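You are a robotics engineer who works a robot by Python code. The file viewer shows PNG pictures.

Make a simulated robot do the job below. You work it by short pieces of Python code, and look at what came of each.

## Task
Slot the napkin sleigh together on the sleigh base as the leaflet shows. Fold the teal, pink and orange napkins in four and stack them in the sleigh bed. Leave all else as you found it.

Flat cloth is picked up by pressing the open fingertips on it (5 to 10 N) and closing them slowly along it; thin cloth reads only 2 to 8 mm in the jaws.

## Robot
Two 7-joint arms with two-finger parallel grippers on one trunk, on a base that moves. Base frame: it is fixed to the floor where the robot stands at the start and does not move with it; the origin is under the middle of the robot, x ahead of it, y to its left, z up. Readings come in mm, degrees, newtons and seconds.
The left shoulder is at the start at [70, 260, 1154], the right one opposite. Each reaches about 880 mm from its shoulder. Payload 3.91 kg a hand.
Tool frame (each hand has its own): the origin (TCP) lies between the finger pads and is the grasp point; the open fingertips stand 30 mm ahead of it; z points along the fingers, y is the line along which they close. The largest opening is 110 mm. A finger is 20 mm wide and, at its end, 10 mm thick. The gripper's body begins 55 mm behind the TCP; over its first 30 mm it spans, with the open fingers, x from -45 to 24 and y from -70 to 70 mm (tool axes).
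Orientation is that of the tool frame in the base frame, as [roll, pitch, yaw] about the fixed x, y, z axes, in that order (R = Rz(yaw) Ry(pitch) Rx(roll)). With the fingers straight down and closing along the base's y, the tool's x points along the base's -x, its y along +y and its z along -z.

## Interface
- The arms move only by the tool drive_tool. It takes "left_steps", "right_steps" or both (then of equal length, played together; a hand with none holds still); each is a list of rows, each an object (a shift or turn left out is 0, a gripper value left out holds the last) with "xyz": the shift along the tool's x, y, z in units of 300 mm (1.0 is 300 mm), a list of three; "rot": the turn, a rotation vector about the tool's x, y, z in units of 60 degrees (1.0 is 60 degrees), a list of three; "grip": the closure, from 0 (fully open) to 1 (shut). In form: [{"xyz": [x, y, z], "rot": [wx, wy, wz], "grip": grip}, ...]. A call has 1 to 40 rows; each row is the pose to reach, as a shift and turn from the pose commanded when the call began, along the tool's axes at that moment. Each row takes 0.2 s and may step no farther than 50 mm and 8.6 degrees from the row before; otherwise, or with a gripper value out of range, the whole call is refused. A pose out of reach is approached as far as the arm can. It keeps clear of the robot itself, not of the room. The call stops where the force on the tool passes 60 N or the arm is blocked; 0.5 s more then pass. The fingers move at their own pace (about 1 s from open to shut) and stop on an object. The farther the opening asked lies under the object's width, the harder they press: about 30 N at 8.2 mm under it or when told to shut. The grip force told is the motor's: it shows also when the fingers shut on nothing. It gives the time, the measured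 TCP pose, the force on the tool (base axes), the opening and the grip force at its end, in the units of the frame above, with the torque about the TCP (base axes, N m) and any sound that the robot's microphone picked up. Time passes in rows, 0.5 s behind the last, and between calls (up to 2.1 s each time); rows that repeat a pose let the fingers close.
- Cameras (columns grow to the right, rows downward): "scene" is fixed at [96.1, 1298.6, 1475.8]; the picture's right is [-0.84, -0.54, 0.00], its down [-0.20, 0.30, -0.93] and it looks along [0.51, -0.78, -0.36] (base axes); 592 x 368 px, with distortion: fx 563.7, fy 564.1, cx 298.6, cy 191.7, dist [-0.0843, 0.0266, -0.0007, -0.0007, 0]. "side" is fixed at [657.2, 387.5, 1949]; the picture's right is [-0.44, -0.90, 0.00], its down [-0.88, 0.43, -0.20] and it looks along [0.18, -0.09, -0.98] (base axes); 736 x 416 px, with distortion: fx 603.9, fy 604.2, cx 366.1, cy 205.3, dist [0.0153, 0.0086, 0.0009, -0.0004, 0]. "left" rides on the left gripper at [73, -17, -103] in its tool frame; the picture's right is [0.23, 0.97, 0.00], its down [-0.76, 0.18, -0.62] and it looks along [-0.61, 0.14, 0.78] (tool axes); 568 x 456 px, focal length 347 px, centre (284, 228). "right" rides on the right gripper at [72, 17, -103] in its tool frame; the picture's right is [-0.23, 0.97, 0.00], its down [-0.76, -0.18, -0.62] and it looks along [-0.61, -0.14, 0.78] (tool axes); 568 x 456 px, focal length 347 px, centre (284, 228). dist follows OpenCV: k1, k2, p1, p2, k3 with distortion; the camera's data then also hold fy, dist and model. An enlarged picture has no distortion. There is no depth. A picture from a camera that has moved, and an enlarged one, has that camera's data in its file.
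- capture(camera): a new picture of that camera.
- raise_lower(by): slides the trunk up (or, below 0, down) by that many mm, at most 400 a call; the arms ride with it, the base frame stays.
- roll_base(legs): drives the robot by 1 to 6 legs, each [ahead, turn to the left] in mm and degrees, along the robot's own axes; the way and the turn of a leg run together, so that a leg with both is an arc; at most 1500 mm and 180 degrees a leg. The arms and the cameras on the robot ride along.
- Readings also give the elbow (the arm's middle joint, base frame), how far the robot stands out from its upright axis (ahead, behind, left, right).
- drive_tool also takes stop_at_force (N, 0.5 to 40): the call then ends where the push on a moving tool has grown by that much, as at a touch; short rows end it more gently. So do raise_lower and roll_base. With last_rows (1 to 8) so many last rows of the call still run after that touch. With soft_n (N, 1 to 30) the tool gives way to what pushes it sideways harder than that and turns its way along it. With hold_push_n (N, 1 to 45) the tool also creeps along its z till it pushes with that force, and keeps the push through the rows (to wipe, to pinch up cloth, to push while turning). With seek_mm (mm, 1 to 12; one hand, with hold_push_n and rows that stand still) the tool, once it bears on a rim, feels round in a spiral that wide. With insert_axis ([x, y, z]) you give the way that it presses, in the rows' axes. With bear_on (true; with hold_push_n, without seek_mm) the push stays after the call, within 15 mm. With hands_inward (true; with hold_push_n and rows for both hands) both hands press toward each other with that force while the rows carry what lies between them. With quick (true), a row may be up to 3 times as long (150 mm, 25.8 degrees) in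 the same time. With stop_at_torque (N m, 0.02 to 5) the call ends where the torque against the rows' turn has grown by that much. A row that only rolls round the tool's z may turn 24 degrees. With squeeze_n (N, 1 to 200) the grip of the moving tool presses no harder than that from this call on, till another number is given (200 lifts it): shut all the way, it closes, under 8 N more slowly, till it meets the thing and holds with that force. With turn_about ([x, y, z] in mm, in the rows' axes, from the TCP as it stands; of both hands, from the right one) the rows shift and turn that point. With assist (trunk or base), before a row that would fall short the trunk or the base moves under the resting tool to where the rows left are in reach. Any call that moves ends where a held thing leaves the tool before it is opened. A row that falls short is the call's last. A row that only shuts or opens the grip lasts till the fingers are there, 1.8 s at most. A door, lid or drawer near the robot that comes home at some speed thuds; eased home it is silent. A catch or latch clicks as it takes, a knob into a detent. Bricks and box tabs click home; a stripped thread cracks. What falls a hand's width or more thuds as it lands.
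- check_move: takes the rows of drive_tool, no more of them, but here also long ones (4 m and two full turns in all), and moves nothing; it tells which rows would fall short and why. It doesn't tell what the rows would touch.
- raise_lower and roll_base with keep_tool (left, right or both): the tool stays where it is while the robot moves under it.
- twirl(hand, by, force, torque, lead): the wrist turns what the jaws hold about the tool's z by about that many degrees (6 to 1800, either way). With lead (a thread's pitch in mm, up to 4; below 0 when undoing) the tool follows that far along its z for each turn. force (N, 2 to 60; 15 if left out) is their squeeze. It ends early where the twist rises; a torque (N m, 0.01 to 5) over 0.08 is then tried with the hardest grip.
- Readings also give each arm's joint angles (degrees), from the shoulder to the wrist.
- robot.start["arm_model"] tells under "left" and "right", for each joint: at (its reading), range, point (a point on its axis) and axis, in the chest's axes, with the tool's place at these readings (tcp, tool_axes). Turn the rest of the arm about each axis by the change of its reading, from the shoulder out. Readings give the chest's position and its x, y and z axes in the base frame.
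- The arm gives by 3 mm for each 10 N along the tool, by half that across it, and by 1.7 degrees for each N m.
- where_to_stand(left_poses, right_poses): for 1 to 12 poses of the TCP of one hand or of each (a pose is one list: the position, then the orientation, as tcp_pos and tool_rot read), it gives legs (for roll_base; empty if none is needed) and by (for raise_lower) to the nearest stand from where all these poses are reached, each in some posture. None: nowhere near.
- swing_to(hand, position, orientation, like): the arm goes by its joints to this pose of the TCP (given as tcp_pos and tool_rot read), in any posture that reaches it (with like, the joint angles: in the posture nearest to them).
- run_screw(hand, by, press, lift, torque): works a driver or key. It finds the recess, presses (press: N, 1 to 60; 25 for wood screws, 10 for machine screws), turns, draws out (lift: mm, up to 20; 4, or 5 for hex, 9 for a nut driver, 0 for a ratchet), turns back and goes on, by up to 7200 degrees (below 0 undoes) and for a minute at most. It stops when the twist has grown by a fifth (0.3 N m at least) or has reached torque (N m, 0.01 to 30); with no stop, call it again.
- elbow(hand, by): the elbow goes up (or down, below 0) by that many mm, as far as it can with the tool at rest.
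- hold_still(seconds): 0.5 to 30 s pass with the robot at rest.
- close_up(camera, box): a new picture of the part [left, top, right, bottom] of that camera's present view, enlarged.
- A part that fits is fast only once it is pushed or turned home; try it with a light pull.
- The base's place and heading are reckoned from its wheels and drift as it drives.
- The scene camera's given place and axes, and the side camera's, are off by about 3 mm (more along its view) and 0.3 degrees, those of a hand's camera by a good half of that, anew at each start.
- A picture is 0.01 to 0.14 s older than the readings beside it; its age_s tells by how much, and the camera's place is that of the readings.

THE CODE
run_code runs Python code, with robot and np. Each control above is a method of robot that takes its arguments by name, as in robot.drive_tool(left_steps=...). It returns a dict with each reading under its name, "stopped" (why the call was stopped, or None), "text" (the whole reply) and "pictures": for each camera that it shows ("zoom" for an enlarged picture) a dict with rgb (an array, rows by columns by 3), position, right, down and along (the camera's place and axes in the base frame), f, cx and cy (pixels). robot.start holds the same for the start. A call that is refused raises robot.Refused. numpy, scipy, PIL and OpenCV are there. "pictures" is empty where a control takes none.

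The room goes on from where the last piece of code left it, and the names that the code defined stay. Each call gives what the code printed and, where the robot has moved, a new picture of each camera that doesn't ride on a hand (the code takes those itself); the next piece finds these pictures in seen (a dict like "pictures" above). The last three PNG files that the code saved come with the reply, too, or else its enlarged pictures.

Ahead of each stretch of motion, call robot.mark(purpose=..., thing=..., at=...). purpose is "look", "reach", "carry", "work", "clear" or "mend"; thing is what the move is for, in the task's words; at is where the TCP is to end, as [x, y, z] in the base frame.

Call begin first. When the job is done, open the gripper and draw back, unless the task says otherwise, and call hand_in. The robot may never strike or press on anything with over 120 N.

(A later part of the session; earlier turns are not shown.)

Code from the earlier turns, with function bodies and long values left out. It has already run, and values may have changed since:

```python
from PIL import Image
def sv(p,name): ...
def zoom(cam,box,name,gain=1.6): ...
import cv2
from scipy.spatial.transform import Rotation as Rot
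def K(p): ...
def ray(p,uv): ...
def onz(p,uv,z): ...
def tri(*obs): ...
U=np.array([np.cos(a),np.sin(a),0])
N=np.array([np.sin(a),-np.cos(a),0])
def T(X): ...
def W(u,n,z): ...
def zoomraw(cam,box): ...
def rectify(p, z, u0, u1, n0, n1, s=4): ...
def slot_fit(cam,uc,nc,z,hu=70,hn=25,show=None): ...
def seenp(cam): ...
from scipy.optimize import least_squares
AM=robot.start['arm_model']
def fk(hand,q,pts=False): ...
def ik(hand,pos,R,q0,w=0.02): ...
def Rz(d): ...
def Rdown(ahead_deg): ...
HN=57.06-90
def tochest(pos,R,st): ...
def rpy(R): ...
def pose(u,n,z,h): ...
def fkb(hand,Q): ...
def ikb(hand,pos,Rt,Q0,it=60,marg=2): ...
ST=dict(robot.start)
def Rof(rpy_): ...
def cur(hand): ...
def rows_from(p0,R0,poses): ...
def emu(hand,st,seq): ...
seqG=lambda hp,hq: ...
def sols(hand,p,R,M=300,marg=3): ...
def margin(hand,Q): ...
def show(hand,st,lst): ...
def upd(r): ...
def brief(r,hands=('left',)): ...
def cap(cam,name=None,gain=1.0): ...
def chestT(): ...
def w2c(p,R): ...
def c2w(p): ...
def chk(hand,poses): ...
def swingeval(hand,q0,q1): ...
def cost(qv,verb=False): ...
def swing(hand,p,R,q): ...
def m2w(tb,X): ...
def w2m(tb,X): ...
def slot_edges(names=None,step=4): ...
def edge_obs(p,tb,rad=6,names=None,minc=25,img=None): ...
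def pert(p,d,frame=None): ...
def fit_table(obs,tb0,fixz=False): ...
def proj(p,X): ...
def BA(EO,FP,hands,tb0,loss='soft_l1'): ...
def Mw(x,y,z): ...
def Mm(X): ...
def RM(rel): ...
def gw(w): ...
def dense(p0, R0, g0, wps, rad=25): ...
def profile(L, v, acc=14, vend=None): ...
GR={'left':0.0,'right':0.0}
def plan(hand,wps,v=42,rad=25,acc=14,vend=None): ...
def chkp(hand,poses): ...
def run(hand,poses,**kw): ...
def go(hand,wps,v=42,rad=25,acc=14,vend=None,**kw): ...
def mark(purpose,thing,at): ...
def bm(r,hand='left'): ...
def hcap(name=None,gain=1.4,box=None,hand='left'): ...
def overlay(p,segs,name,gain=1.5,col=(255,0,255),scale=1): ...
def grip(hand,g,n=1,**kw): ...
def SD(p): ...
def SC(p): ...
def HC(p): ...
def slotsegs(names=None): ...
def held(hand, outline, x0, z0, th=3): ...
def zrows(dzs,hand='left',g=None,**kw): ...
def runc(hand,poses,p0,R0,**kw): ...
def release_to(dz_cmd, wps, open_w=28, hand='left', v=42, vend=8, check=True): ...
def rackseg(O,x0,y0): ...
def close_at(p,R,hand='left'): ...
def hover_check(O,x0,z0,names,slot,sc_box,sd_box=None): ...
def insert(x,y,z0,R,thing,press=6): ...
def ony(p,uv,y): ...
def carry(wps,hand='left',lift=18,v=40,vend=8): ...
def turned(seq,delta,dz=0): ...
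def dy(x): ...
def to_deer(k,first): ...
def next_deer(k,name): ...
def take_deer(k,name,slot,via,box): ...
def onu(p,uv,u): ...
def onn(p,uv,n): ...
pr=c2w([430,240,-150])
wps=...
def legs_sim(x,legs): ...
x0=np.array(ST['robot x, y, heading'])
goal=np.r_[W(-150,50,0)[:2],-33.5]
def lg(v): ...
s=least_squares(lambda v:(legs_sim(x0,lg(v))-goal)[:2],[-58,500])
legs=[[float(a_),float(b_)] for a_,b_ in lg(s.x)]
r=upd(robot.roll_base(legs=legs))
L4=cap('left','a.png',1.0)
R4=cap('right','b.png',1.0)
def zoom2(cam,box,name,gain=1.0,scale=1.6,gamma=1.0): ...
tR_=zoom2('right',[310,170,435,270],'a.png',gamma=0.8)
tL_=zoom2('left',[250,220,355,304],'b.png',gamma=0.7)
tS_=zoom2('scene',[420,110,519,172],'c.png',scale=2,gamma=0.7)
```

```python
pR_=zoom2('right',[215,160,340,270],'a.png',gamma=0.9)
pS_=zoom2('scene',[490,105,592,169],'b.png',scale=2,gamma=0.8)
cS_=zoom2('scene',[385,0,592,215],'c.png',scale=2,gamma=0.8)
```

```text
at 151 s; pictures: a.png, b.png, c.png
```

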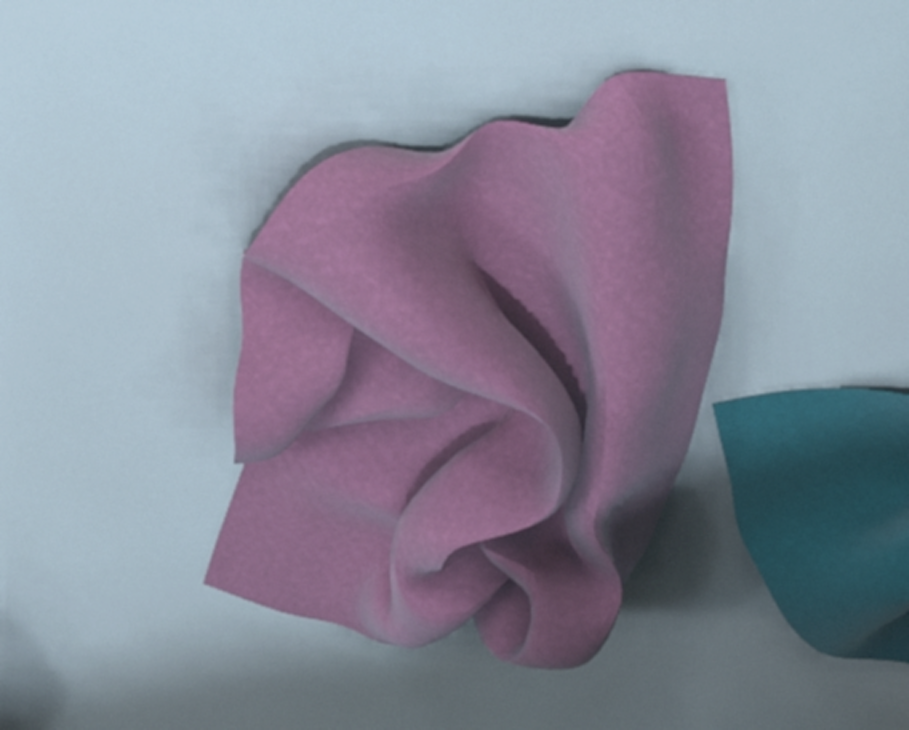

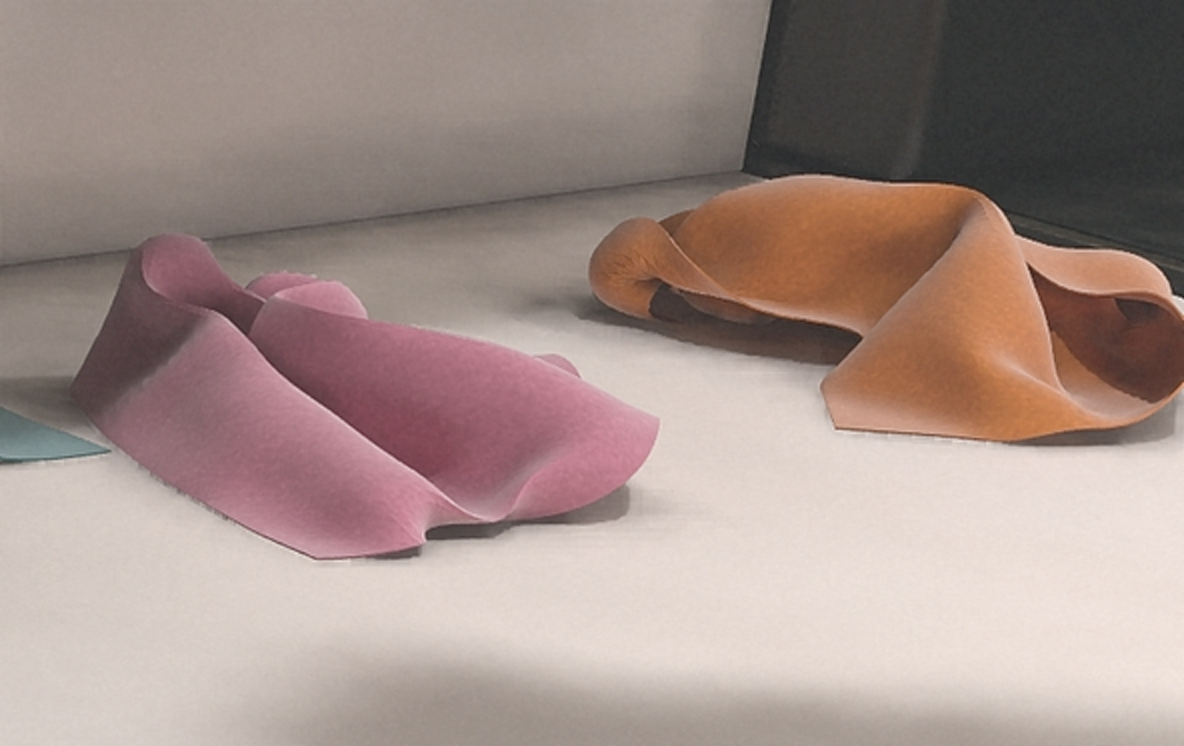

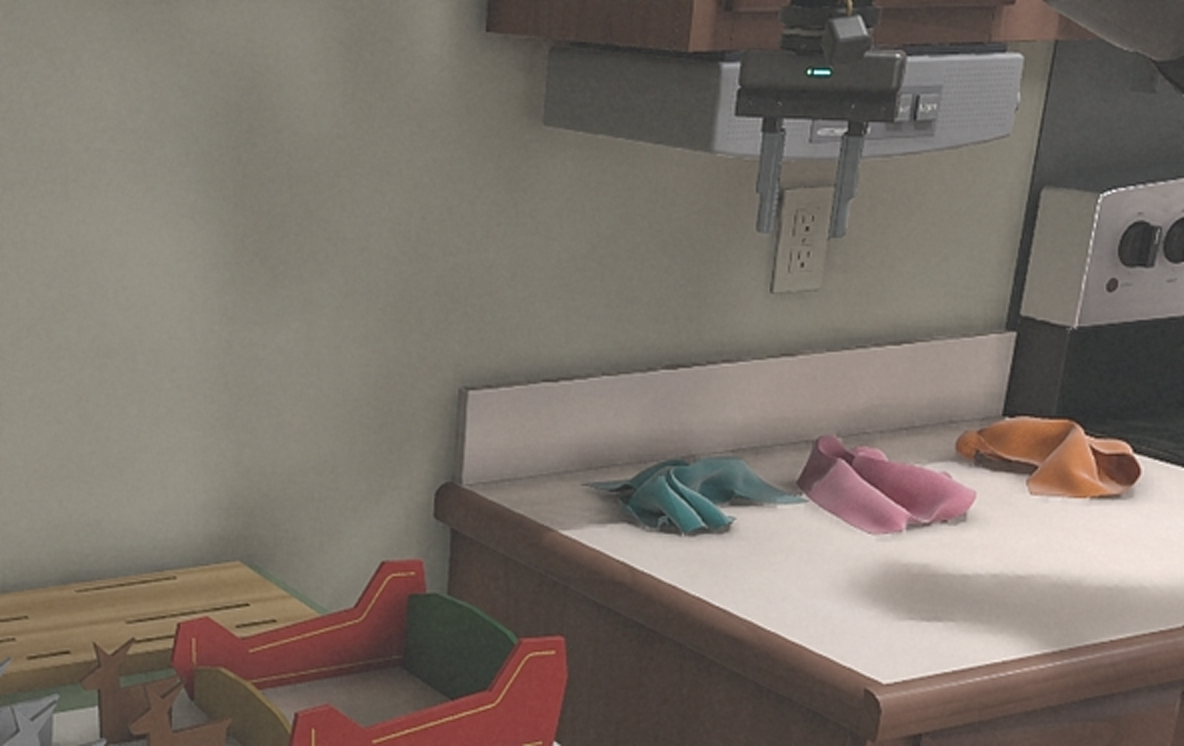

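```python
def px(p,uv): return (np.array(uv,float)+0.5)/p.get('sc',1)-0.5
HER=np.zeros(6)
def HR(p): return pert(p,HER)
obs={'tA':[(tR_,(428,252),'r'),(tL_,(155,354),'l'),(tS_,(699,461),'s')],
'tB':[(tR_,(48,371),'r'),(tS_,(948,402),'s')],
'tC':[(tR_,(700,627),'r'),(tS_,(161,346),'s')],
'tD':[(tR_,(837,185),'r'),(tL_,(552,145),'l'),(tS_,(289,395),'s')],
't1':[(tR_,(652,141),'r'),(tL_,(316,181),'l'),(tS_,(595,492),'s')],
'p1':[(pR_,(725,79),'r'),(pS_,(318,557),'s')],
'o1':[(R4,(197,215),'r'),(pS_,(834,427),'s')]}
for k in ('tA','tD','t1'):
    X,e=tri(*[((HR if c=='r' else HC)(p),px(p,uv)) for p,uv,c in obs[k] if c!='s']);print(k,T(X),e)
# rigid offset of the earlier told frame (in which the scene camera is calibrated) into the present one
def mv(p,g):
    q=dict(p);c0=W(100,550,0);Q=Rz(g[2])
    q['position']=c0+Q@(p['position']-c0)+g[0]*U+g[1]*N
    for k in ('right','down','along'): q[k]=Q@p[k]
    return q
# counter edges: white top's borders
edgeL=[(R4,(487,50),'r'),(R4,(476,140),'r'),(L4,(216,3),'l'),(L4,(330,170),'l')]
edgeF=[(R4,(2,55),'r'),(R4,(190,1),'r'),(L4,(2,155),'l'),(L4,(160,2),'l')]
for z in (915,920,925):
    print(z,'left edge',[np.round(T(onz((HR if c=='r' else HC)(p),uv,z))[:2]) for p,uv,c in edgeL],'front',[np.round(T(onz((HR if c=='r' else HC)(p),uv,z))[:2]) for p,uv,c in edgeF])
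    print('   scene: corner',T(onz(SC(cS_),px(cS_,(886,684)),z)),'left',T(onz(SC(cS_),px(cS_,(470,486)),z)),'front',T(onz(SC(cS_),px(cS_,(1183,629)),z)),'back R',T(onz(SC(cS_),px(cS_,(1003,415)),z)))
    print('   right edge',T(onz(R4,(0,110),z)),T(onz(R4,(90,235),z)))
for k,v in obs.items():
    X,e=tri(*[({'r':HR,'l':HC,'s':SC}[c](p),px(p,uv)) for p,uv,c in v]);print(k,T(X),e)
```

```text
tA [-148.89  784.1   911.51] [0.8, 0.8]
tD [-43.69 777.19 920.74] [1.3, 1.3]
t1 [-89.61 758.13 916.93] [1.2, 1.2]
915 left edge [array([ 42., 540.]), array([ 42., 686.]), array([ 41., 419.]), array([ 43., 680.])] front [array([-662.,  386.]), array([-363.,  385.]), array([-347.,  386.]), array([-11., 383.])]
   scene: corner [ 44.71 394.87 915.  ] left [ 31.13 994.03 915.  ] front [-277.58  386.94  915.  ] back R [-729.78  992.48  915.  ]
   right edge [-724.19  456.09  915.  ] [-729.79  727.28  915.  ]
920 left edge [array([ 40., 539.]), array([ 40., 683.]), array([ 42., 419.]), array([ 44., 677.])] front [array([-658.,  386.]), array([-362.,  385.]), array([-342.,  386.]), array([ -9., 383.])]
   scene: corner [ 54.6  385.82 920.  ] left [ 41.15 979.64 920.  ] front [-264.81  377.96  920.  ] back R [-712.98  978.1   920.  ]
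   right edge [-719.79  455.26  920.  ] [-725.35  724.06  920.  ]
925 left edge [array([ 37., 537.]), array([ 37., 680.]), array([ 43., 419.]), array([ 45., 675.])] front [array([-654.,  385.]), array([-361.,  385.]), array([-337.,  387.]), array([ -8., 384.])]
   scene: corner [ 64.5  376.78 925.  ] left [ 51.17 965.25 925.  ] front [-252.04  368.98  925.  ] back R [-696.17  963.73  925.  ]
   right edge [-715.4   454.44  925.  ] [-720.91  720.84  925.  ]
tA [-147.54  784.12  914.09] [2.9, 0.8, 3.6]
tB [-255.45  801.25  914.46] [3.1, 3.1]
tC [-76.64 944.22 914.21] [3.0, 3.0]
tD [-33.31 787.48 929.46] [15.9, 17.7, 33.1]
t1 [-88.27 758.63 919.29] [3.4, 0.9, 4.2]
p1 [-233.09  689.8   914.65] [3.6, 3.6]
o1 [-489.29  732.15  913.69] [2.7, 2.7]
at 151 s; pictures: none, as the robot has not moved
```

```python
def camf(c,p,g,hr): return {'r':lambda:pert(p,hr),'l':lambda:HC(p),'s':lambda:mv(SC(p),g)}[c]()
pts=[k for k in obs if k!='tD'];flat=['tA','tB','p1','o1']
eL=edgeL+[(cS_,px(cS_,(886,684)),'s'),(cS_,px(cS_,(470,486)),'s')];eF=edgeF+[(cS_,px(cS_,(886,684)),'s'),(cS_,px(cS_,(1183,629)),'s')]
def f(x):
    g=x[:3];hr=x[3:9];zc=x[9];res=[]
    for i,k in enumerate(pts):
        X=x[13+3*i:16+3*i]
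        for p,uv,c in obs[k]:
            o,v=ray(camf(c,p,g,hr),px(p,uv));d=X-o;res+=list((d-v*(d@v))/0.7)
        if k in flat: res.append((X[2]-zc-1.5)/1.0)
    for p,uv,c in eL:
        t=T(onz(camf(c,p,g,hr),uv,zc));res.append((t[0]-x[10]+x[12]*(t[1]-385))/1.5)
    for p,uv,c in eF:
        t=T(onz(camf(c,p,g,hr),uv,zc));res.append((t[1]-x[11]-x[12]*(t[0]-42))/1.5)
    return np.r_[res,hr/[1.7,1.7,2,.17,.17,.17]]
x0=np.r_[0,0,0,np.zeros(6),914,42,385,0,np.concatenate([tri(*[(camf(c,p,[0,0,0],np.zeros(6)),px(p,uv)) for p,uv,c in obs[k]])[0] for k in pts])]
s=least_squares(f,x0);x=s.x;GS=x[:3];HER=x[3:9];ZC=x[9];print(GS,HER,x[9:13],np.abs(s.fun).max())
for i,k in enumerate(pts): print(k,T(x[13+3*i:16+3*i]))
def S2(p): return mv(SC(p),GS)
def D2(p): return mv(SD(p),GS)
def topview(p,z,u0,u1,n0,n1,name,s=3,grid=50,gamma=0.8,marks=()):
    im,us,ns=rectify(p,z,u0,u1,n0,n1,s);im=(255*(im/255.)**gamma).astype('uint8').copy()
    for u in np.arange(np.ceil(u0/grid)*grid,u1,grid):
        c=int((u1-u)*s);cv2.line(im,(c,0),(c,12),(255,255,0),1);cv2.putText(im,str(int(u)),(c+2,22),0,0.4,(255,255,0),1)
        for n in np.arange(np.ceil(n0/grid)*grid,n1,grid): cv2.drawMarker(im,(c,int((n1-n)*s)),(255,255,0),cv2.MARKER_CROSS,5,1)
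    for n in np.arange(np.ceil(n0/grid)*grid,n1,grid): cv2.putText(im,str(int(n)),(2,int((n1-n)*s)),0,0.4,(255,255,0),1)
    for (u,n) in marks: cv2.circle(im,(int((u1-u)*s),int((n1-n)*s)),4,(255,0,0),1)
    if name: Image.fromarray(im).save(name)
    return im
topview(HR(tR_),ZC+2,-290,-10,730,960,'a.png');topview(HC(tL_),ZC+2,-290,-10,730,960,'b.png')
```

```text
[  2.72 -17.65   1.06] [ 0.81 -0.09  1.2  -0.15  0.02 -0.03] [912.08  40.35 384.07  -0.  ] 3.721662087185742
tA [-148.5   784.46  912.39]
tB [-256.17  801.93  912.58]
tC [-76.77 946.44 910.88]
t1 [-89.52 759.02 916.98]
p1 [-234.45  689.36  912.94]
o1 [-490.07  733.6   912.24]
at 151 s; pictures: a.png, b.png
```

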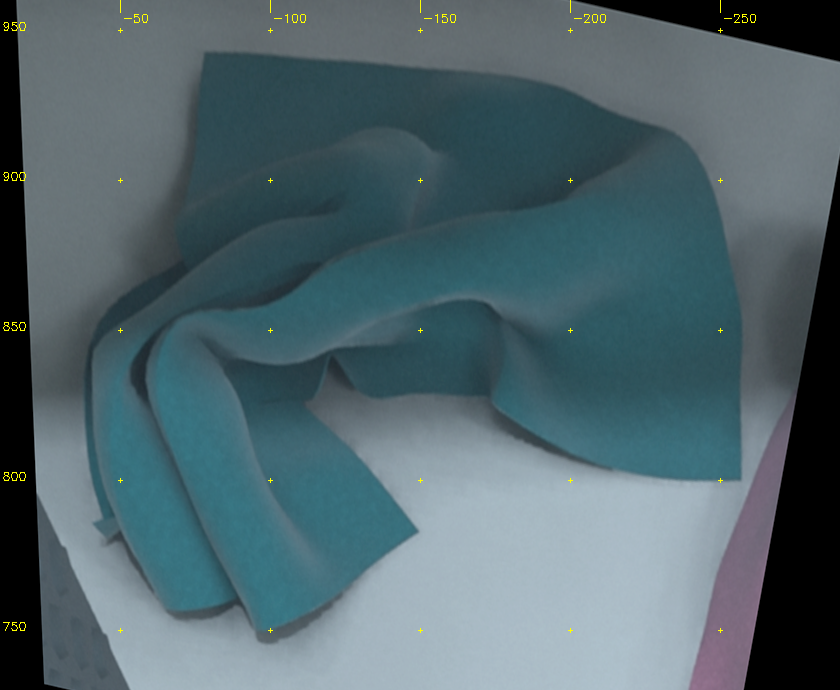

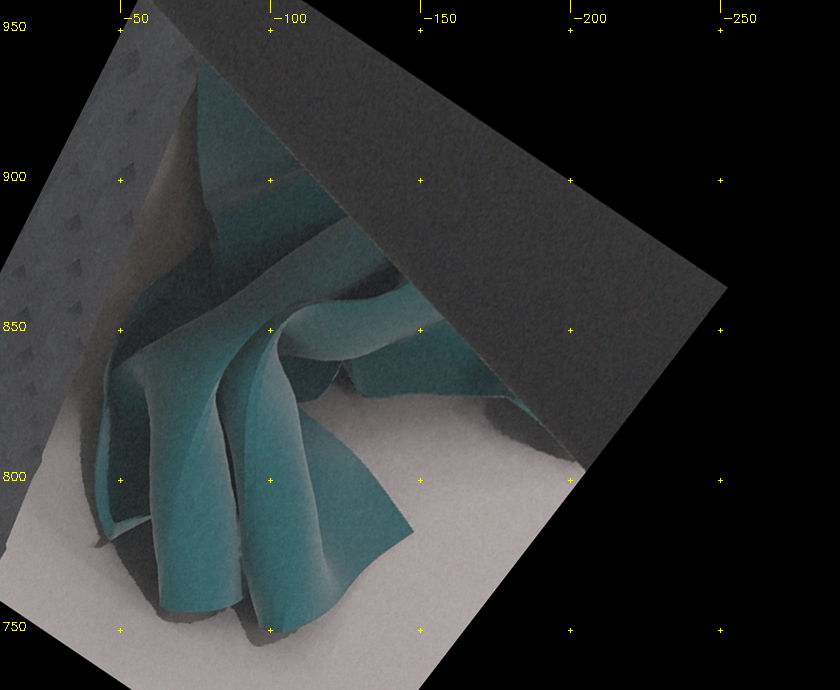

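```python
ZC=911.5
def Rt(cs,tilt=0,td=None):
    # cs: azimuth (from N toward U) of the camera side; fingers lean by tilt toward azimuth td
    td=cs if td is None else td
    d=np.cos(np.radians(td))*N+np.sin(np.radians(td))*U
    ax=np.cross([0,0,-1.],d)
    return Rot.from_rotvec(ax*np.radians(tilt)).as_matrix()@Rdown(HN+cs+180)
def low(R):
    # offset from TCP to the lowest point of the fingertips (corner radius about 4)
    s=-np.sign(R[2,0]) if abs(R[2,0])>0.03 else 0
    return R@np.array([6*s,0,26.])+np.array([0,0,-4.])
def tipat(u,n,h,R): return W(u,n,ZC+h)-low(R)
BOX=[(-345,15,675,1000,1280,1380),(-730,45,690,1000,1368,2200)]
def clearance(hand,q,dzc=0):
    t_,R_,P_=fk(hand,q,True);cam=t_+R_@np.array([80,0,-105.]);b=t_+R_@np.array([-10,0,-75.])
    caps=[(P_[1],P_[3],65),(P_[3],P_[4],58),(P_[4],P_[5],50),(P_[5],b,45),(cam,cam,28),(b+R_[:,1]*45,b-R_[:,1]*45,40)]
    best=1e9
    for a_,b_,r_ in caps:
        pts=c2w(np.linspace(a_,b_,8))+[0,0,dzc];tt=np.c_[pts@U,pts@N,pts[:,2]]
        for bx in BOX:
            d=np.maximum(np.maximum(np.array(bx[0::2])-tt,tt-np.array(bx[1::2])),0);best=min(best,np.linalg.norm(d,axis=1).min()-r_)
    return best
def sim(hand,poses,dzc=0,q=None,every=None,verbose=True):
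    q=np.array(ST[hand+'_joint angles']) if q is None else q;mc=1e9;me=0
    rg=np.array(AM[hand]['range']);mid=np.array([100,35,-120,90,-50,0,0.])
    for i,ps in enumerate(poses):
        q0=q.copy();q0[[2,4]]+=0.08*(mid-q)[[2,4]]
        q,e=ik(hand,*w2c(ps[0]-[0,0,dzc],ps[1]),q0);c=clearance(hand,q,dzc);mc=min(mc,c);me=max(me,e)
        if every and (i%every==0): print('  ',i,np.round(T(ps[0])),np.round(q),round(e,1),round(c))
    if verbose: print(hand,'end',np.round(q),'max err',round(me,1),'min clear',round(mc))
    return q
def path(p0,R0,wps,v=42,rad=25,g0=0,acc=14,vend=None):
    at,L=dense(p0,R0,g0,wps,rad);return [at(s) for s in profile(L,v,acc,vend)]
RA=Rt(-12,28);pA=tipat(-126,785,0,RA)
for dzc in (-100,-150):
    p0,R0=cur('left');p0=p0+[0,0,dzc]
    ps=path(p0,R0,[(W(10,560,1090),Rt(50,15,0)),(pA+[0,0,60]-30*N,RA),(pA,RA),(pA+[0,0,50]-20*N,RA),(W(-60,600,1010),Rt(-50,10,0)),(W(-10,440,1010),Rt(-80))])
    print(dzc,len(ps));q=sim('left',ps,dzc,every=4)
    print(chkp('left',[(p-[0,0,dzc],R,g) for p,R,g in ps]))
```

```text
-100 35
   0 [  87.  488. 1178.] [ 126.   34. -116.  127.  -69.   20.  130.] 0.0 136
   4 [  62.  511. 1149.] [ 123.   27. -120.  125.  -65.   12.  107.] 0.0 102
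   8 [  34.  537. 1117.] [ 120.   21. -124.  122.  -61.    2.   81.] 0.0 98
   12 [   1.  573. 1084.] [ 115.   16. -126.  116.  -56.   -6.   50.] 0.0 91
   16 [ -63.  662. 1042.] [ 108.    5. -131.   94.  -47.   -7.   15.] 0.0 48
   20 [-123.  751.  993.] [  99.   -7. -139.   66.  -35.    0.  -20.] 0.0 11
   24 [-111.  724.  995.] [ 100.   -3. -136.   73.  -37.    0.  -28.] 0.0 12
   28 [ -65.  613. 1008.] [ 109.    2. -137.   96.  -42.    3.  -44.] 0.0 60
   32 [ -19.  470. 1010.] [ 112.    8. -136.  123.  -43.   -4.  -59.] 0.0 145
left end [ 111.    9. -135.  128.  -45.   -6.  -62.] max err 0.0 min clear 10
left hand would fall short: row 30, 31, 32, 33, 34, 35 (row 30: joint 5, 7 at its end (1 is at the shoulder); short by 12.0 mm and 117.0 degrees; another posture of the arm reaches the last pose; with assist the robot looks for a place from which the rows are in reach)
-150 35
   0 [  87.  488. 1129.] [ 126.   34. -116.  127.  -69.   20.  130.] 0.0 150
   4 [  62.  511. 1116.] [ 125.   28. -120.  125.  -66.   14.  107.] 0.0 117
   8 [  34.  537. 1102.] [ 124.   22. -122.  122.  -62.    7.   80.] 0.0 108
   12 [   1.  573. 1084.] [ 122.   17. -125.  117.  -57.    1.   51.] 0.0 91
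   16 [ -63.  662. 1042.] [ 114.    5. -130.   96.  -49.   -2.   16.] 0.0 52
   20 [-123.  751.  993.] [ 105.   -6. -137.   70.  -37.    3.  -19.] 0.0 14
   24 [-111.  724.  995.] [ 106.   -3. -135.   76.  -39.    3.  -27.] 0.0 16
   28 [ -65.  613. 1008.] [ 115.    3. -135.   99.  -44.    7.  -43.] 0.0 66
   32 [ -19.  470. 1010.] [ 119.   10. -133.  126.  -44.    2.  -58.] 0.0 156
left end [ 118.   11. -132.  132.  -45.    0.  -60.] max err 0.0 min clear 13
left hand would fall short: row 30, 31, 32, 33, 34, 35 (row 30: joint 5, 7 at its end (1 is at the shoulder); short by 13.0 mm and 121.0 degrees; another posture of the arm reaches the last pose; with assist the robot looks for a place from which the rows are in reach)
at 151 s; pictures: scene, side
```

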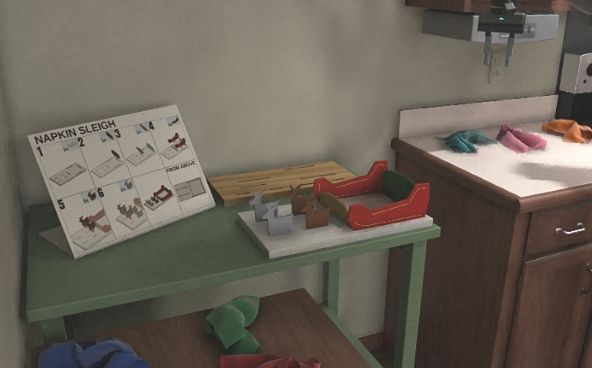

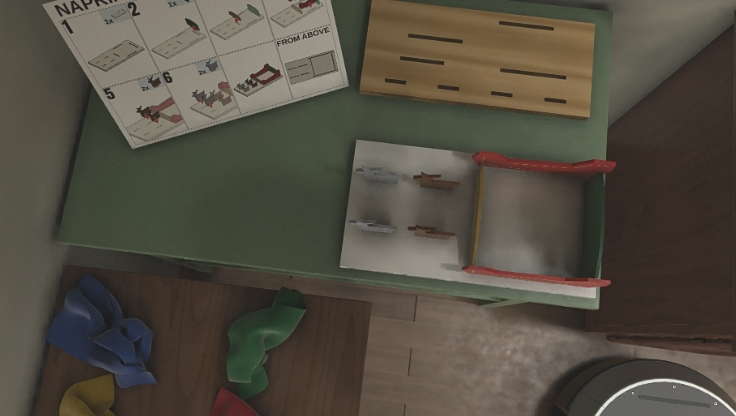

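```python
def rows_from(p0,R0,poses):
    out=[];prev=np.zeros(3)
    for ps in poses:
        p,R=ps[0],ps[1];rv=Rot.from_matrix(R0.T@R).as_rotvec();a_=np.linalg.norm(rv)
        if a_>1e-6:
            alt=rv*(1-2*np.pi/a_)
            if np.linalg.norm(alt-prev)<np.linalg.norm(rv-prev): rv=alt
        prev=rv
        d={'xyz':[float(x) for x in R0.T@(np.array(p)-p0)/300],'rot':[float(x) for x in np.degrees(rv)/60]}
        if len(ps)>2 and ps[2] is not None: d['grip']=float(ps[2])
        out.append(d)
    return out
cs2=S2(cS_)
print('wall from backsplash',T(onz(cs2,px(cS_,(463,484)),ZC)),T(onz(cs2,px(cS_,(1003,415)),ZC)))
X=onn(cs2,px(cS_,(487,33)),1005);print('cab rear bottom',T(X));uc=T(X)[0]
print('cab front bottom',T(onu(cs2,px(cS_,(692,51)),uc)))
for zt in (1358,1363,1368):
    A_=T(onz(cs2,px(cS_,(722,56)),zt));B_=T(onz(cs2,px(cS_,(1022,53)),zt));C_=T(onz(cs2,px(cS_,(548,47)),zt))
    print(zt,'radio top FL',A_,'FR',B_,'rear L',C_,'bottom FL',T(onu(cs2,px(cS_,(714,152)),A_[0])),'bottom mid',T(onu(cs2,px(cS_,(850,158)),(A_[0]*0.6+B_[0]*0.4))))
for tl in (28,35,40):
  RA=Rt(-12,tl);pA=tipat(-126,785,0,RA)
  for dzc in (-130,-200):
    p0,R0=cur('left');p0=p0+[0,0,dzc]
    ps=path(p0,R0,[(W(10,560,1060),Rt(50,15,0)),(pA+[0,0,38]-40*N,RA),(pA,RA),(pA+[0,0,30]-40*N,RA),(W(-60,600,1000),Rt(-50,10,0)),(W(-10,440,1000),Rt(-80))])
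    print(tl,dzc,len(ps),end=' ');q=sim('left',ps,dzc)
    print(chkp('left',[(p-[0,0,dzc],R,g) for p,R,g in ps])[:160])
```

```text
wall from backsplash [ 37.97 997.15 911.5 ] [-730.31 1000.38  911.5 ]
cab rear bottom [  41.5  1005.   1367.28]
cab front bottom [  41.5   695.42 1369.01]
1358 radio top FL [ -53.24  770.79 1358.  ] FR [-337.09  700.71 1358.  ] rear L [  20.34  931.66 1358.  ] bottom FL [ -53.24  767.01 1275.07] bottom mid [-166.78  717.58 1270.1 ]
1363 radio top FL [  -2.76  710.19 1363.  ] FR [-274.56  643.09 1363.  ] rear L [  67.7   864.22 1363.  ] bottom FL [  -2.76  706.56 1283.59] bottom mid [-111.48  659.23 1278.83]
1368 radio top FL [  47.72  649.58 1368.  ] FR [-212.03  585.46 1368.  ] rear L [ 115.05  796.79 1368.  ] bottom FL [  47.72  646.12 1292.11] bottom mid [ -56.18  600.89 1287.57]
28 -130 34 left end [ 114.   10. -134.  130.  -45.   -4.  -61.] max err 0.0 min clear 28
every row is in reach
28 -200 34 left end [ 125.   12. -130.  133.  -45.    6.  -59.] max err 0.0 min clear 34
every row is in reach
35 -130 35 left end [ 114.   10. -133.  130.  -46.   -4.  -61.] max err 0.0 min clear 46
every row is in reach
35 -200 35 left end [ 124.   12. -129.  133.  -46.    6.  -59.] max err 0.0 min clear 53
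every row is in reach
40 -130 36 left end [ 114.   10. -133.  130.  -46.   -4.  -61.] max err 0.0 min clear 57
every row is in reach
40 -200 36 left end [ 124.   12. -129.  133.  -46.    6.  -59.] max err 0.0 min clear 64
every row is in reach
at 151 s; pictures: scene, side
```

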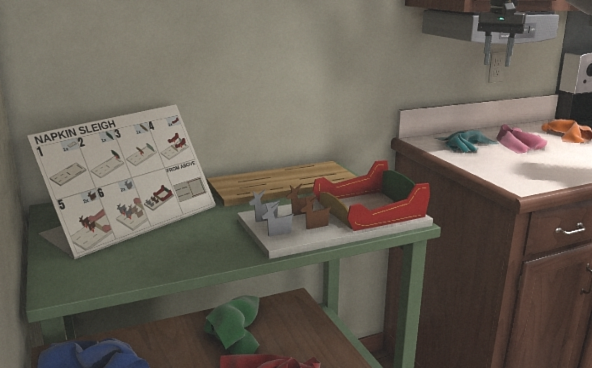

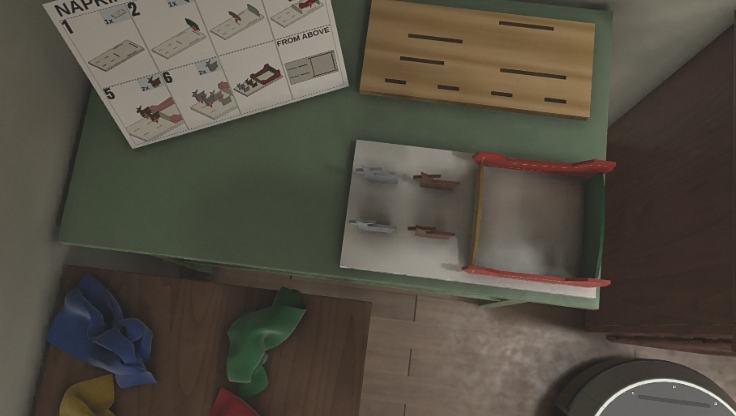

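```python
def bt(r,hands=('left','right')):
    extra={k:v for k,v in r.items() if k not in robot.start and k!='pictures' and 'allow' not in k and 'mean force' not in k}
    print(f"t={r['time']} stop={r['stopped']} chest{r['chest position'][2]}",extra if extra else '')
    for h in hands:
        p,R=cur(h);F=np.array(r.get(h+'_mean force',r[h+'_contact_force']));q=np.array(r[h+'_joint angles'])
        tip=T(p+low(R))-[0,0,ZC]
        print(f"  {h} tip{np.round(tip,1)} F{np.round(T(F),1)} w{r[h+'_width']} g{r[h+'_grip_force']} q{np.round(q).astype(int)} clr{clearance(h,q):.0f}")
RA=Rt(-12,32);pA=tipat(-126,785,0,RA)
mark('reach','teal napkin',pA)
r=upd(robot.raise_lower(by=-130))
p0,R0=cur('left')
ps=path(p0,R0,[(W(10,560,1060),Rt(50,15,0),gw(40)),(pA+[0,0,40]-50*N,RA),(pA+[0,0,24]-8*N,RA)],g0=gw(40),vend=8)
sim('left',ps);t=chkp('left',ps);print(len(ps),t)
if 'every' in t:
    r=run('left',ps);bt(r,['left'])
    hL=zoom2('left',[100,0,480,300],'a.png',gamma=0.7)
    topview(HC(hL),ZC+2,-230,-40,720,870,'b.png',s=5,grid=10,gamma=0.6)
```

```text
left end [  96.   -6. -136.   64.  -35.   -4.  -24.] max err 0.0 min clear 32
24 every row is in reach
t=158.8 stop=None chest1299.4 
  left tip[-125.8  777.1   23.4] F[ 0.1 -0.1 -0.3] w40.3 g0.1 q[  92   -2 -124   62  -42  -10  -33] clr30
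at 159 s; pictures: scene, side, a.png, b.png
```

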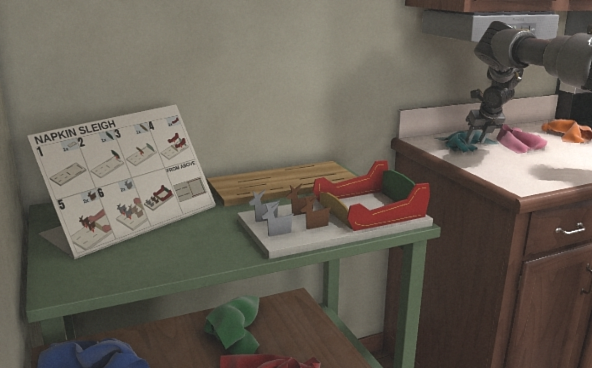

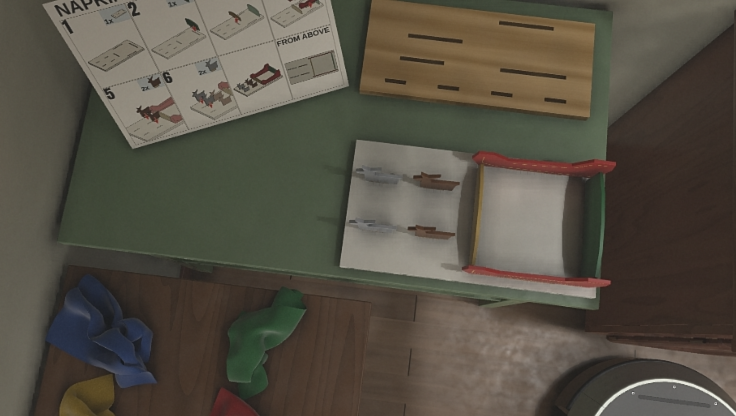

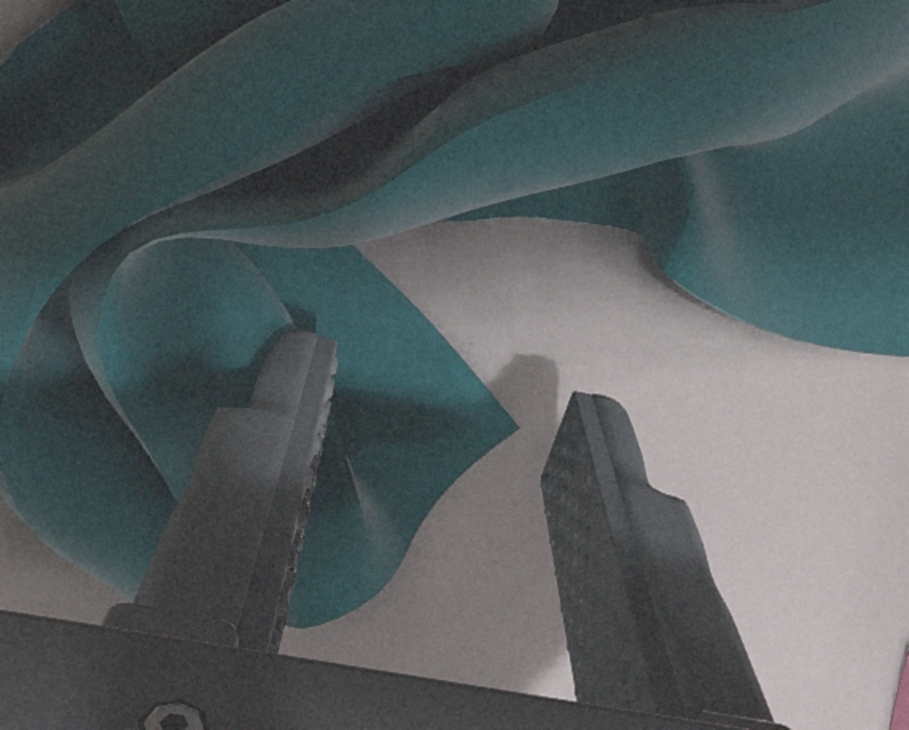

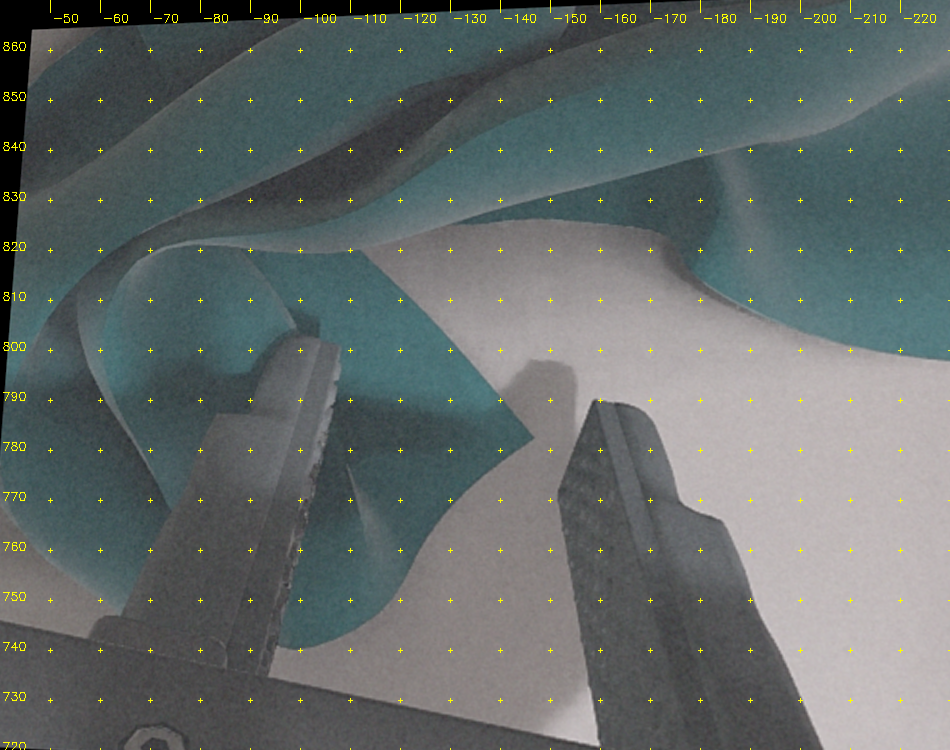

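```python
def press(hand,u,n,R,f=6,h0=9):
    p0,R0=cur(hand)
    ps=path(p0,R0,[(tipat(u,n,h0,R),R),(tipat(u,n,-5,R),R)],v=4,rad=3,acc=4,g0=GR[hand])
    r=run(hand,ps,stop_at_force=f);bt(r,[hand]);return r
def pinch(hand,n=8,f=7):
    g0=GR[hand];p,R=cur(hand)
    rows=[{'grip':float(g)} for g in np.linspace(g0,1,n+1)[1:]]+[{'grip':1.0}]*2
    r=upd(robot.drive_tool(**{hand+'_steps':rows},hold_push_n=f));GR[hand]=1.0;bt(r,[hand]);return r
r=press('left',-125,783,RA)
hL=zoom2('left',[100,0,480,300],'a.png',gamma=0.7)
```

```text
t=160.8 stop=stopped in row 8 (left hand): the force on the tool changed by as much as was asked; the commanded pose now lies on the row's line, as far along as the tool got chest1298.9 {'stopped in row 8 (left hand)': "the force on the tool changed by as much as was asked; the commanded pose now lies on the row's line, as far along as the tool got"}
  left tip[-125.2  783.2    6.1] F[-0.1  0.2  1.1] w40.3 g0.2 q[  89   -2 -121   58  -43  -11  -38] clr42
at 161 s; pictures: scene, side, a.png
```

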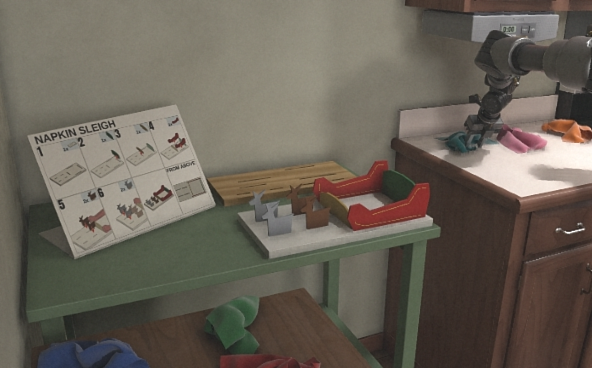

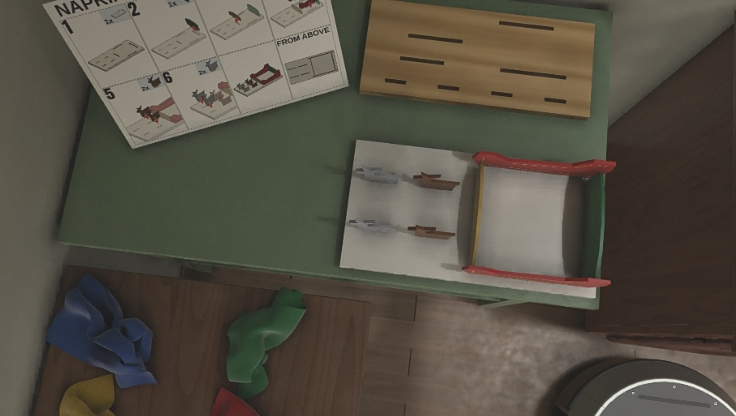

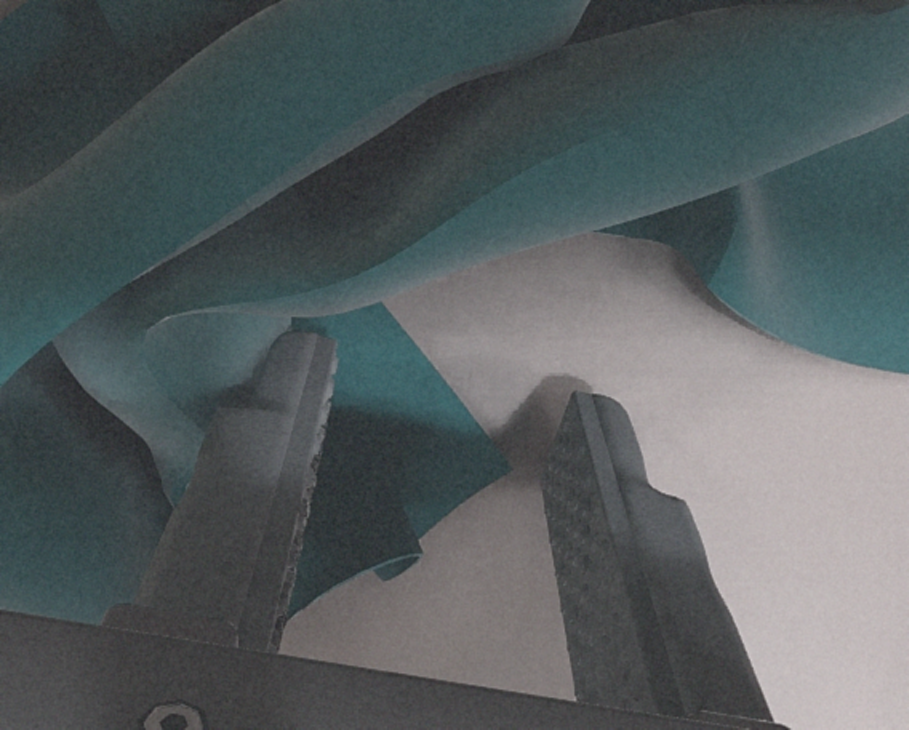

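```python
def pinch_rows(hand,d0,d1,n=8,**kw):
    g0=GR[hand];p,R=cur(hand)
    ps=[(p-[0,0,d0],R,g0)]+[(p-[0,0,d],R,g) for d,g in zip(np.linspace(d0,d1,n),np.linspace(g0,1,n+1)[1:])]+[(p-[0,0,d1],R,1.0)]*2
    r=run(hand,ps,**kw);bt(r,[hand]);return r
r=pinch_rows('left',2.5,5.5)
hL=zoom2('left',[100,0,480,300],'a.png',gamma=0.7)
zoom2('scene',[435,110,515,165],'b.png',gamma=0.7,scale=1.6)
```

```text
t=174.1 stop=None chest1299.0 
  left tip[-124.2  782.9    5.7] F[ 0.6 -0.2 11.2] w2.3 g11.0 q[  88   -2 -121   57  -43  -11  -38] clr43
at 174 s; pictures: scene, side, a.png, b.png
```

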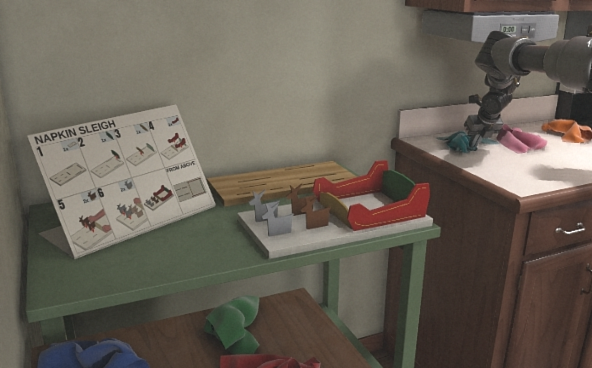

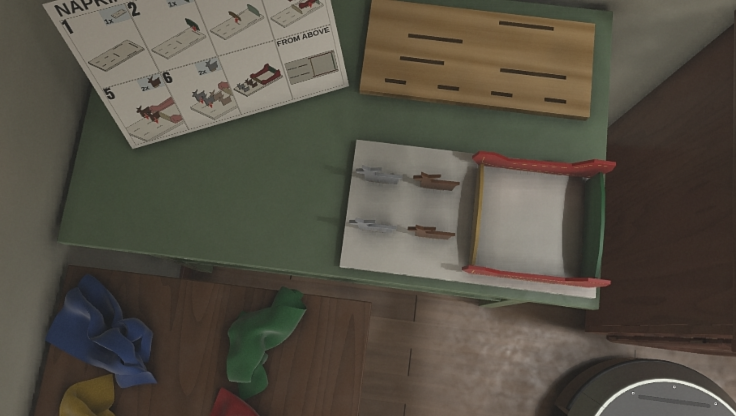

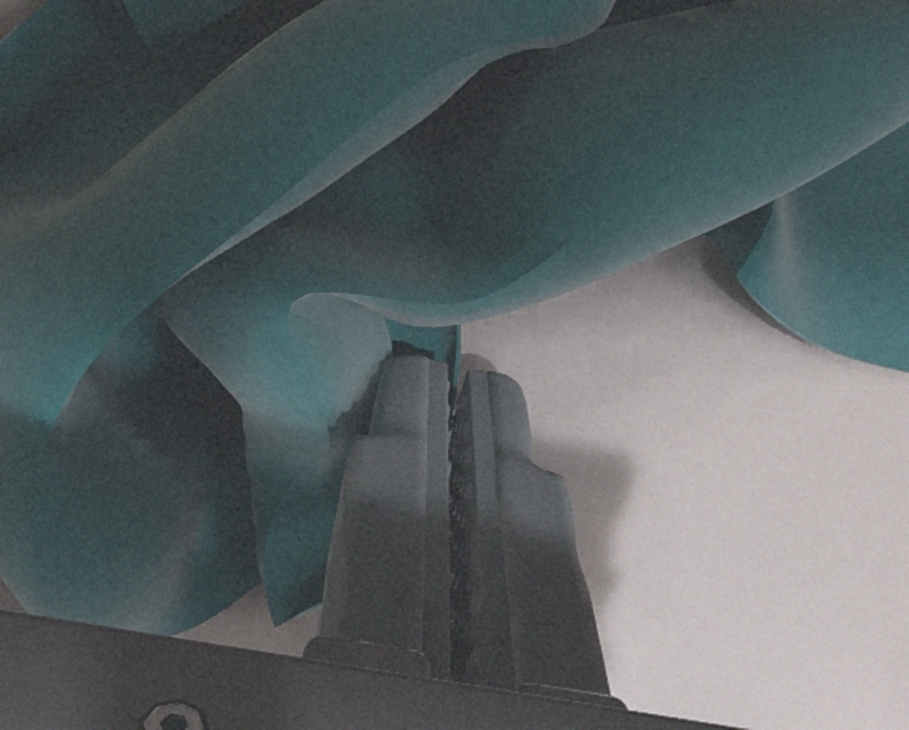

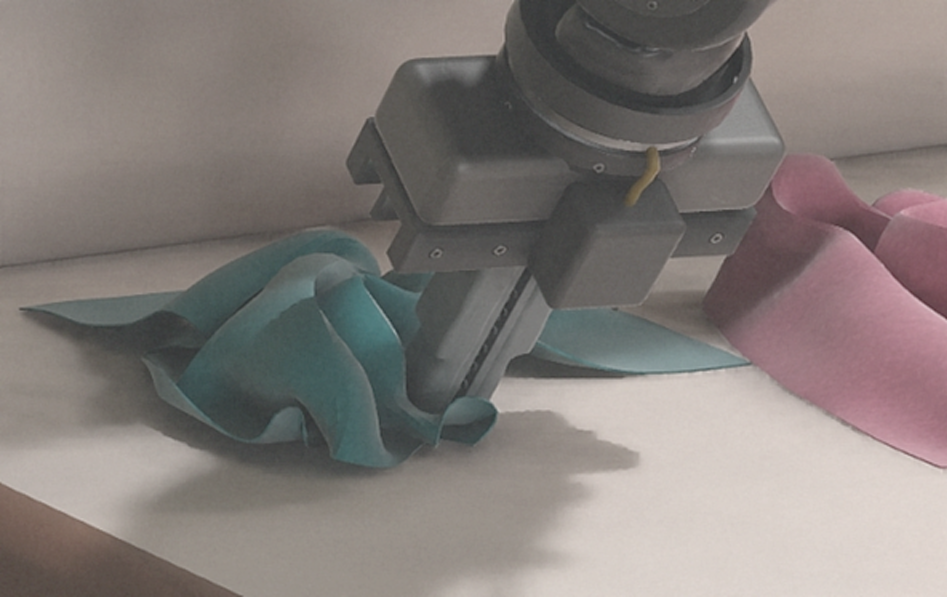

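```python
mark('work','teal napkin',W(-10,440,985))
p,R=cur('left')
ps=path(p,R,[(p+[0,0,36]-15*N,R,1.0),(p+[0,0,42]-70*N+10*U,R,1.0)],v=20,g0=1.0,acc=8)
r=runc('left',ps,p-[0,0,4],R);bt(r,['left'])
hL=zoom2('left',[100,0,480,300],'a.png',gamma=0.7)
zoom2('scene',[435,110,535,175],'b.png',gamma=0.7,scale=1.6)
```

```text
t=175.9 stop=None chest1298.9 
  left tip[-113.4  713.1   46.1] F[-0.1  0.2 -0.3] w2.1 g10.9 q[  95    6 -116   83  -52  -21  -25] clr42
at 176 s; pictures: scene, side, a.png, b.png
```

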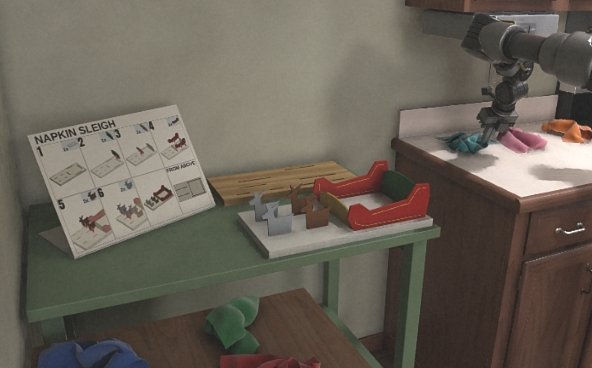

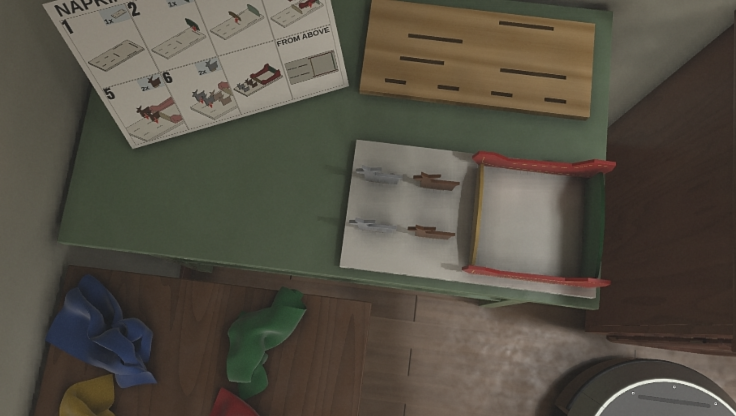

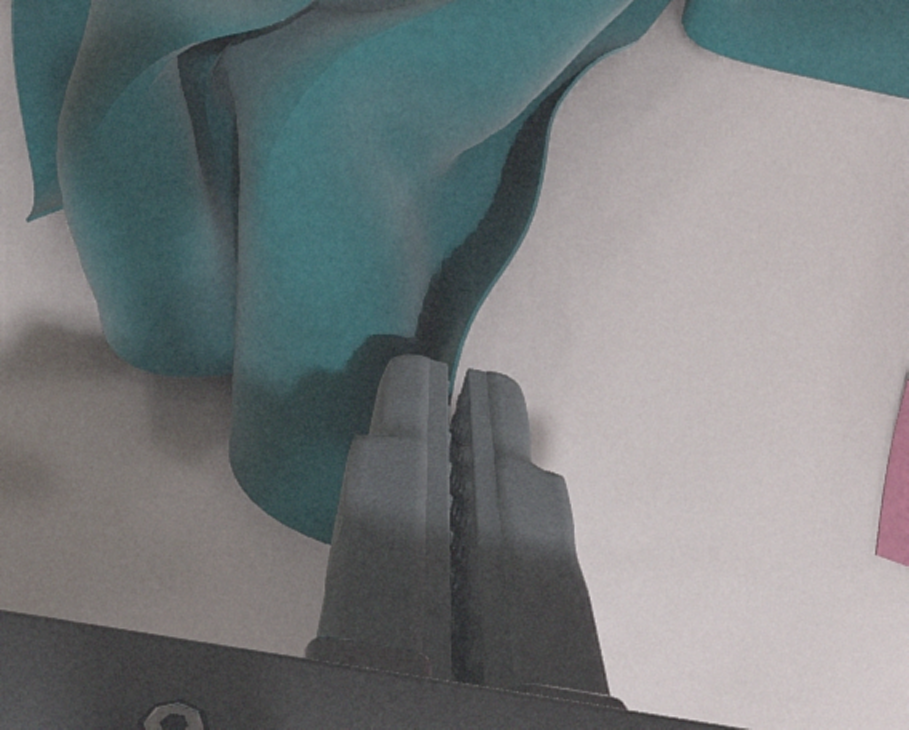

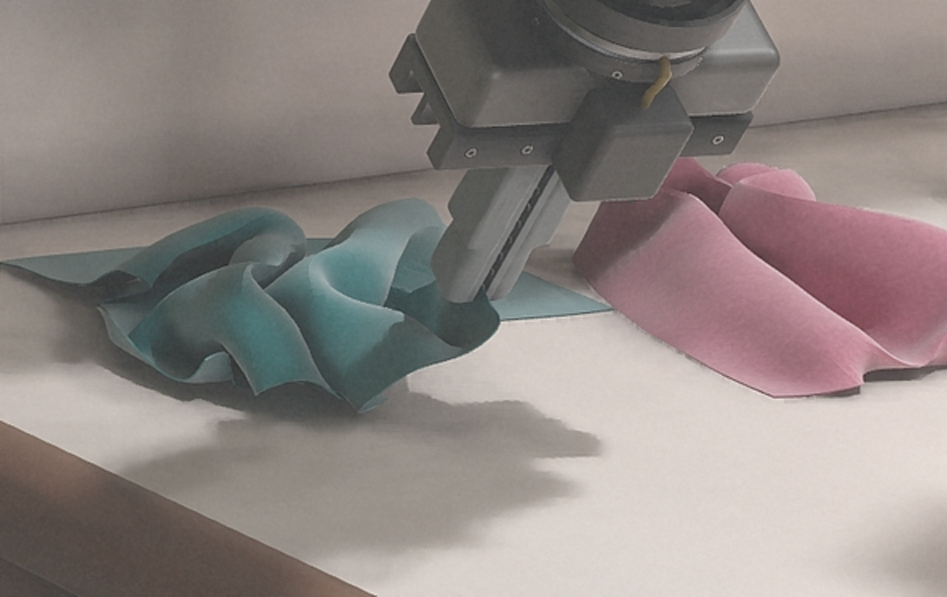

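```python
p,R=cur('left');R2_=Rt(-85)
ps=path(p,R,[(tipat(-70,600,55,Rt(-50,12,0)),Rt(-50,12,0)),(tipat(-15,435,55,R2_),R2_)],v=32,g0=1.0,acc=10)
sim('left',ps);t=chkp('left',ps);print(t)
if 'every' in t:
    r=run('left',ps);bt(r,['left'])
    Rv=zoom2('right',[150,0,568,290],'a.png',gamma=0.9)
    zoom2('scene',[435,115,592,215],'b.png',gamma=0.8,scale=1.8)
```

```text
left end [ 108.   13. -124.  130.  -56.   -5.  -65.] max err 0.0 min clear 42
every row is in reach
t=179.7 stop=None chest1299.9 
  left tip[-13.9 435.4  54.9] F[-0.3  0.3 -0.2] w2.1 g10.9 q[ 107   14 -123  130  -57   -5  -66] clr161
at 180 s; pictures: scene, side, a.png, b.png
```

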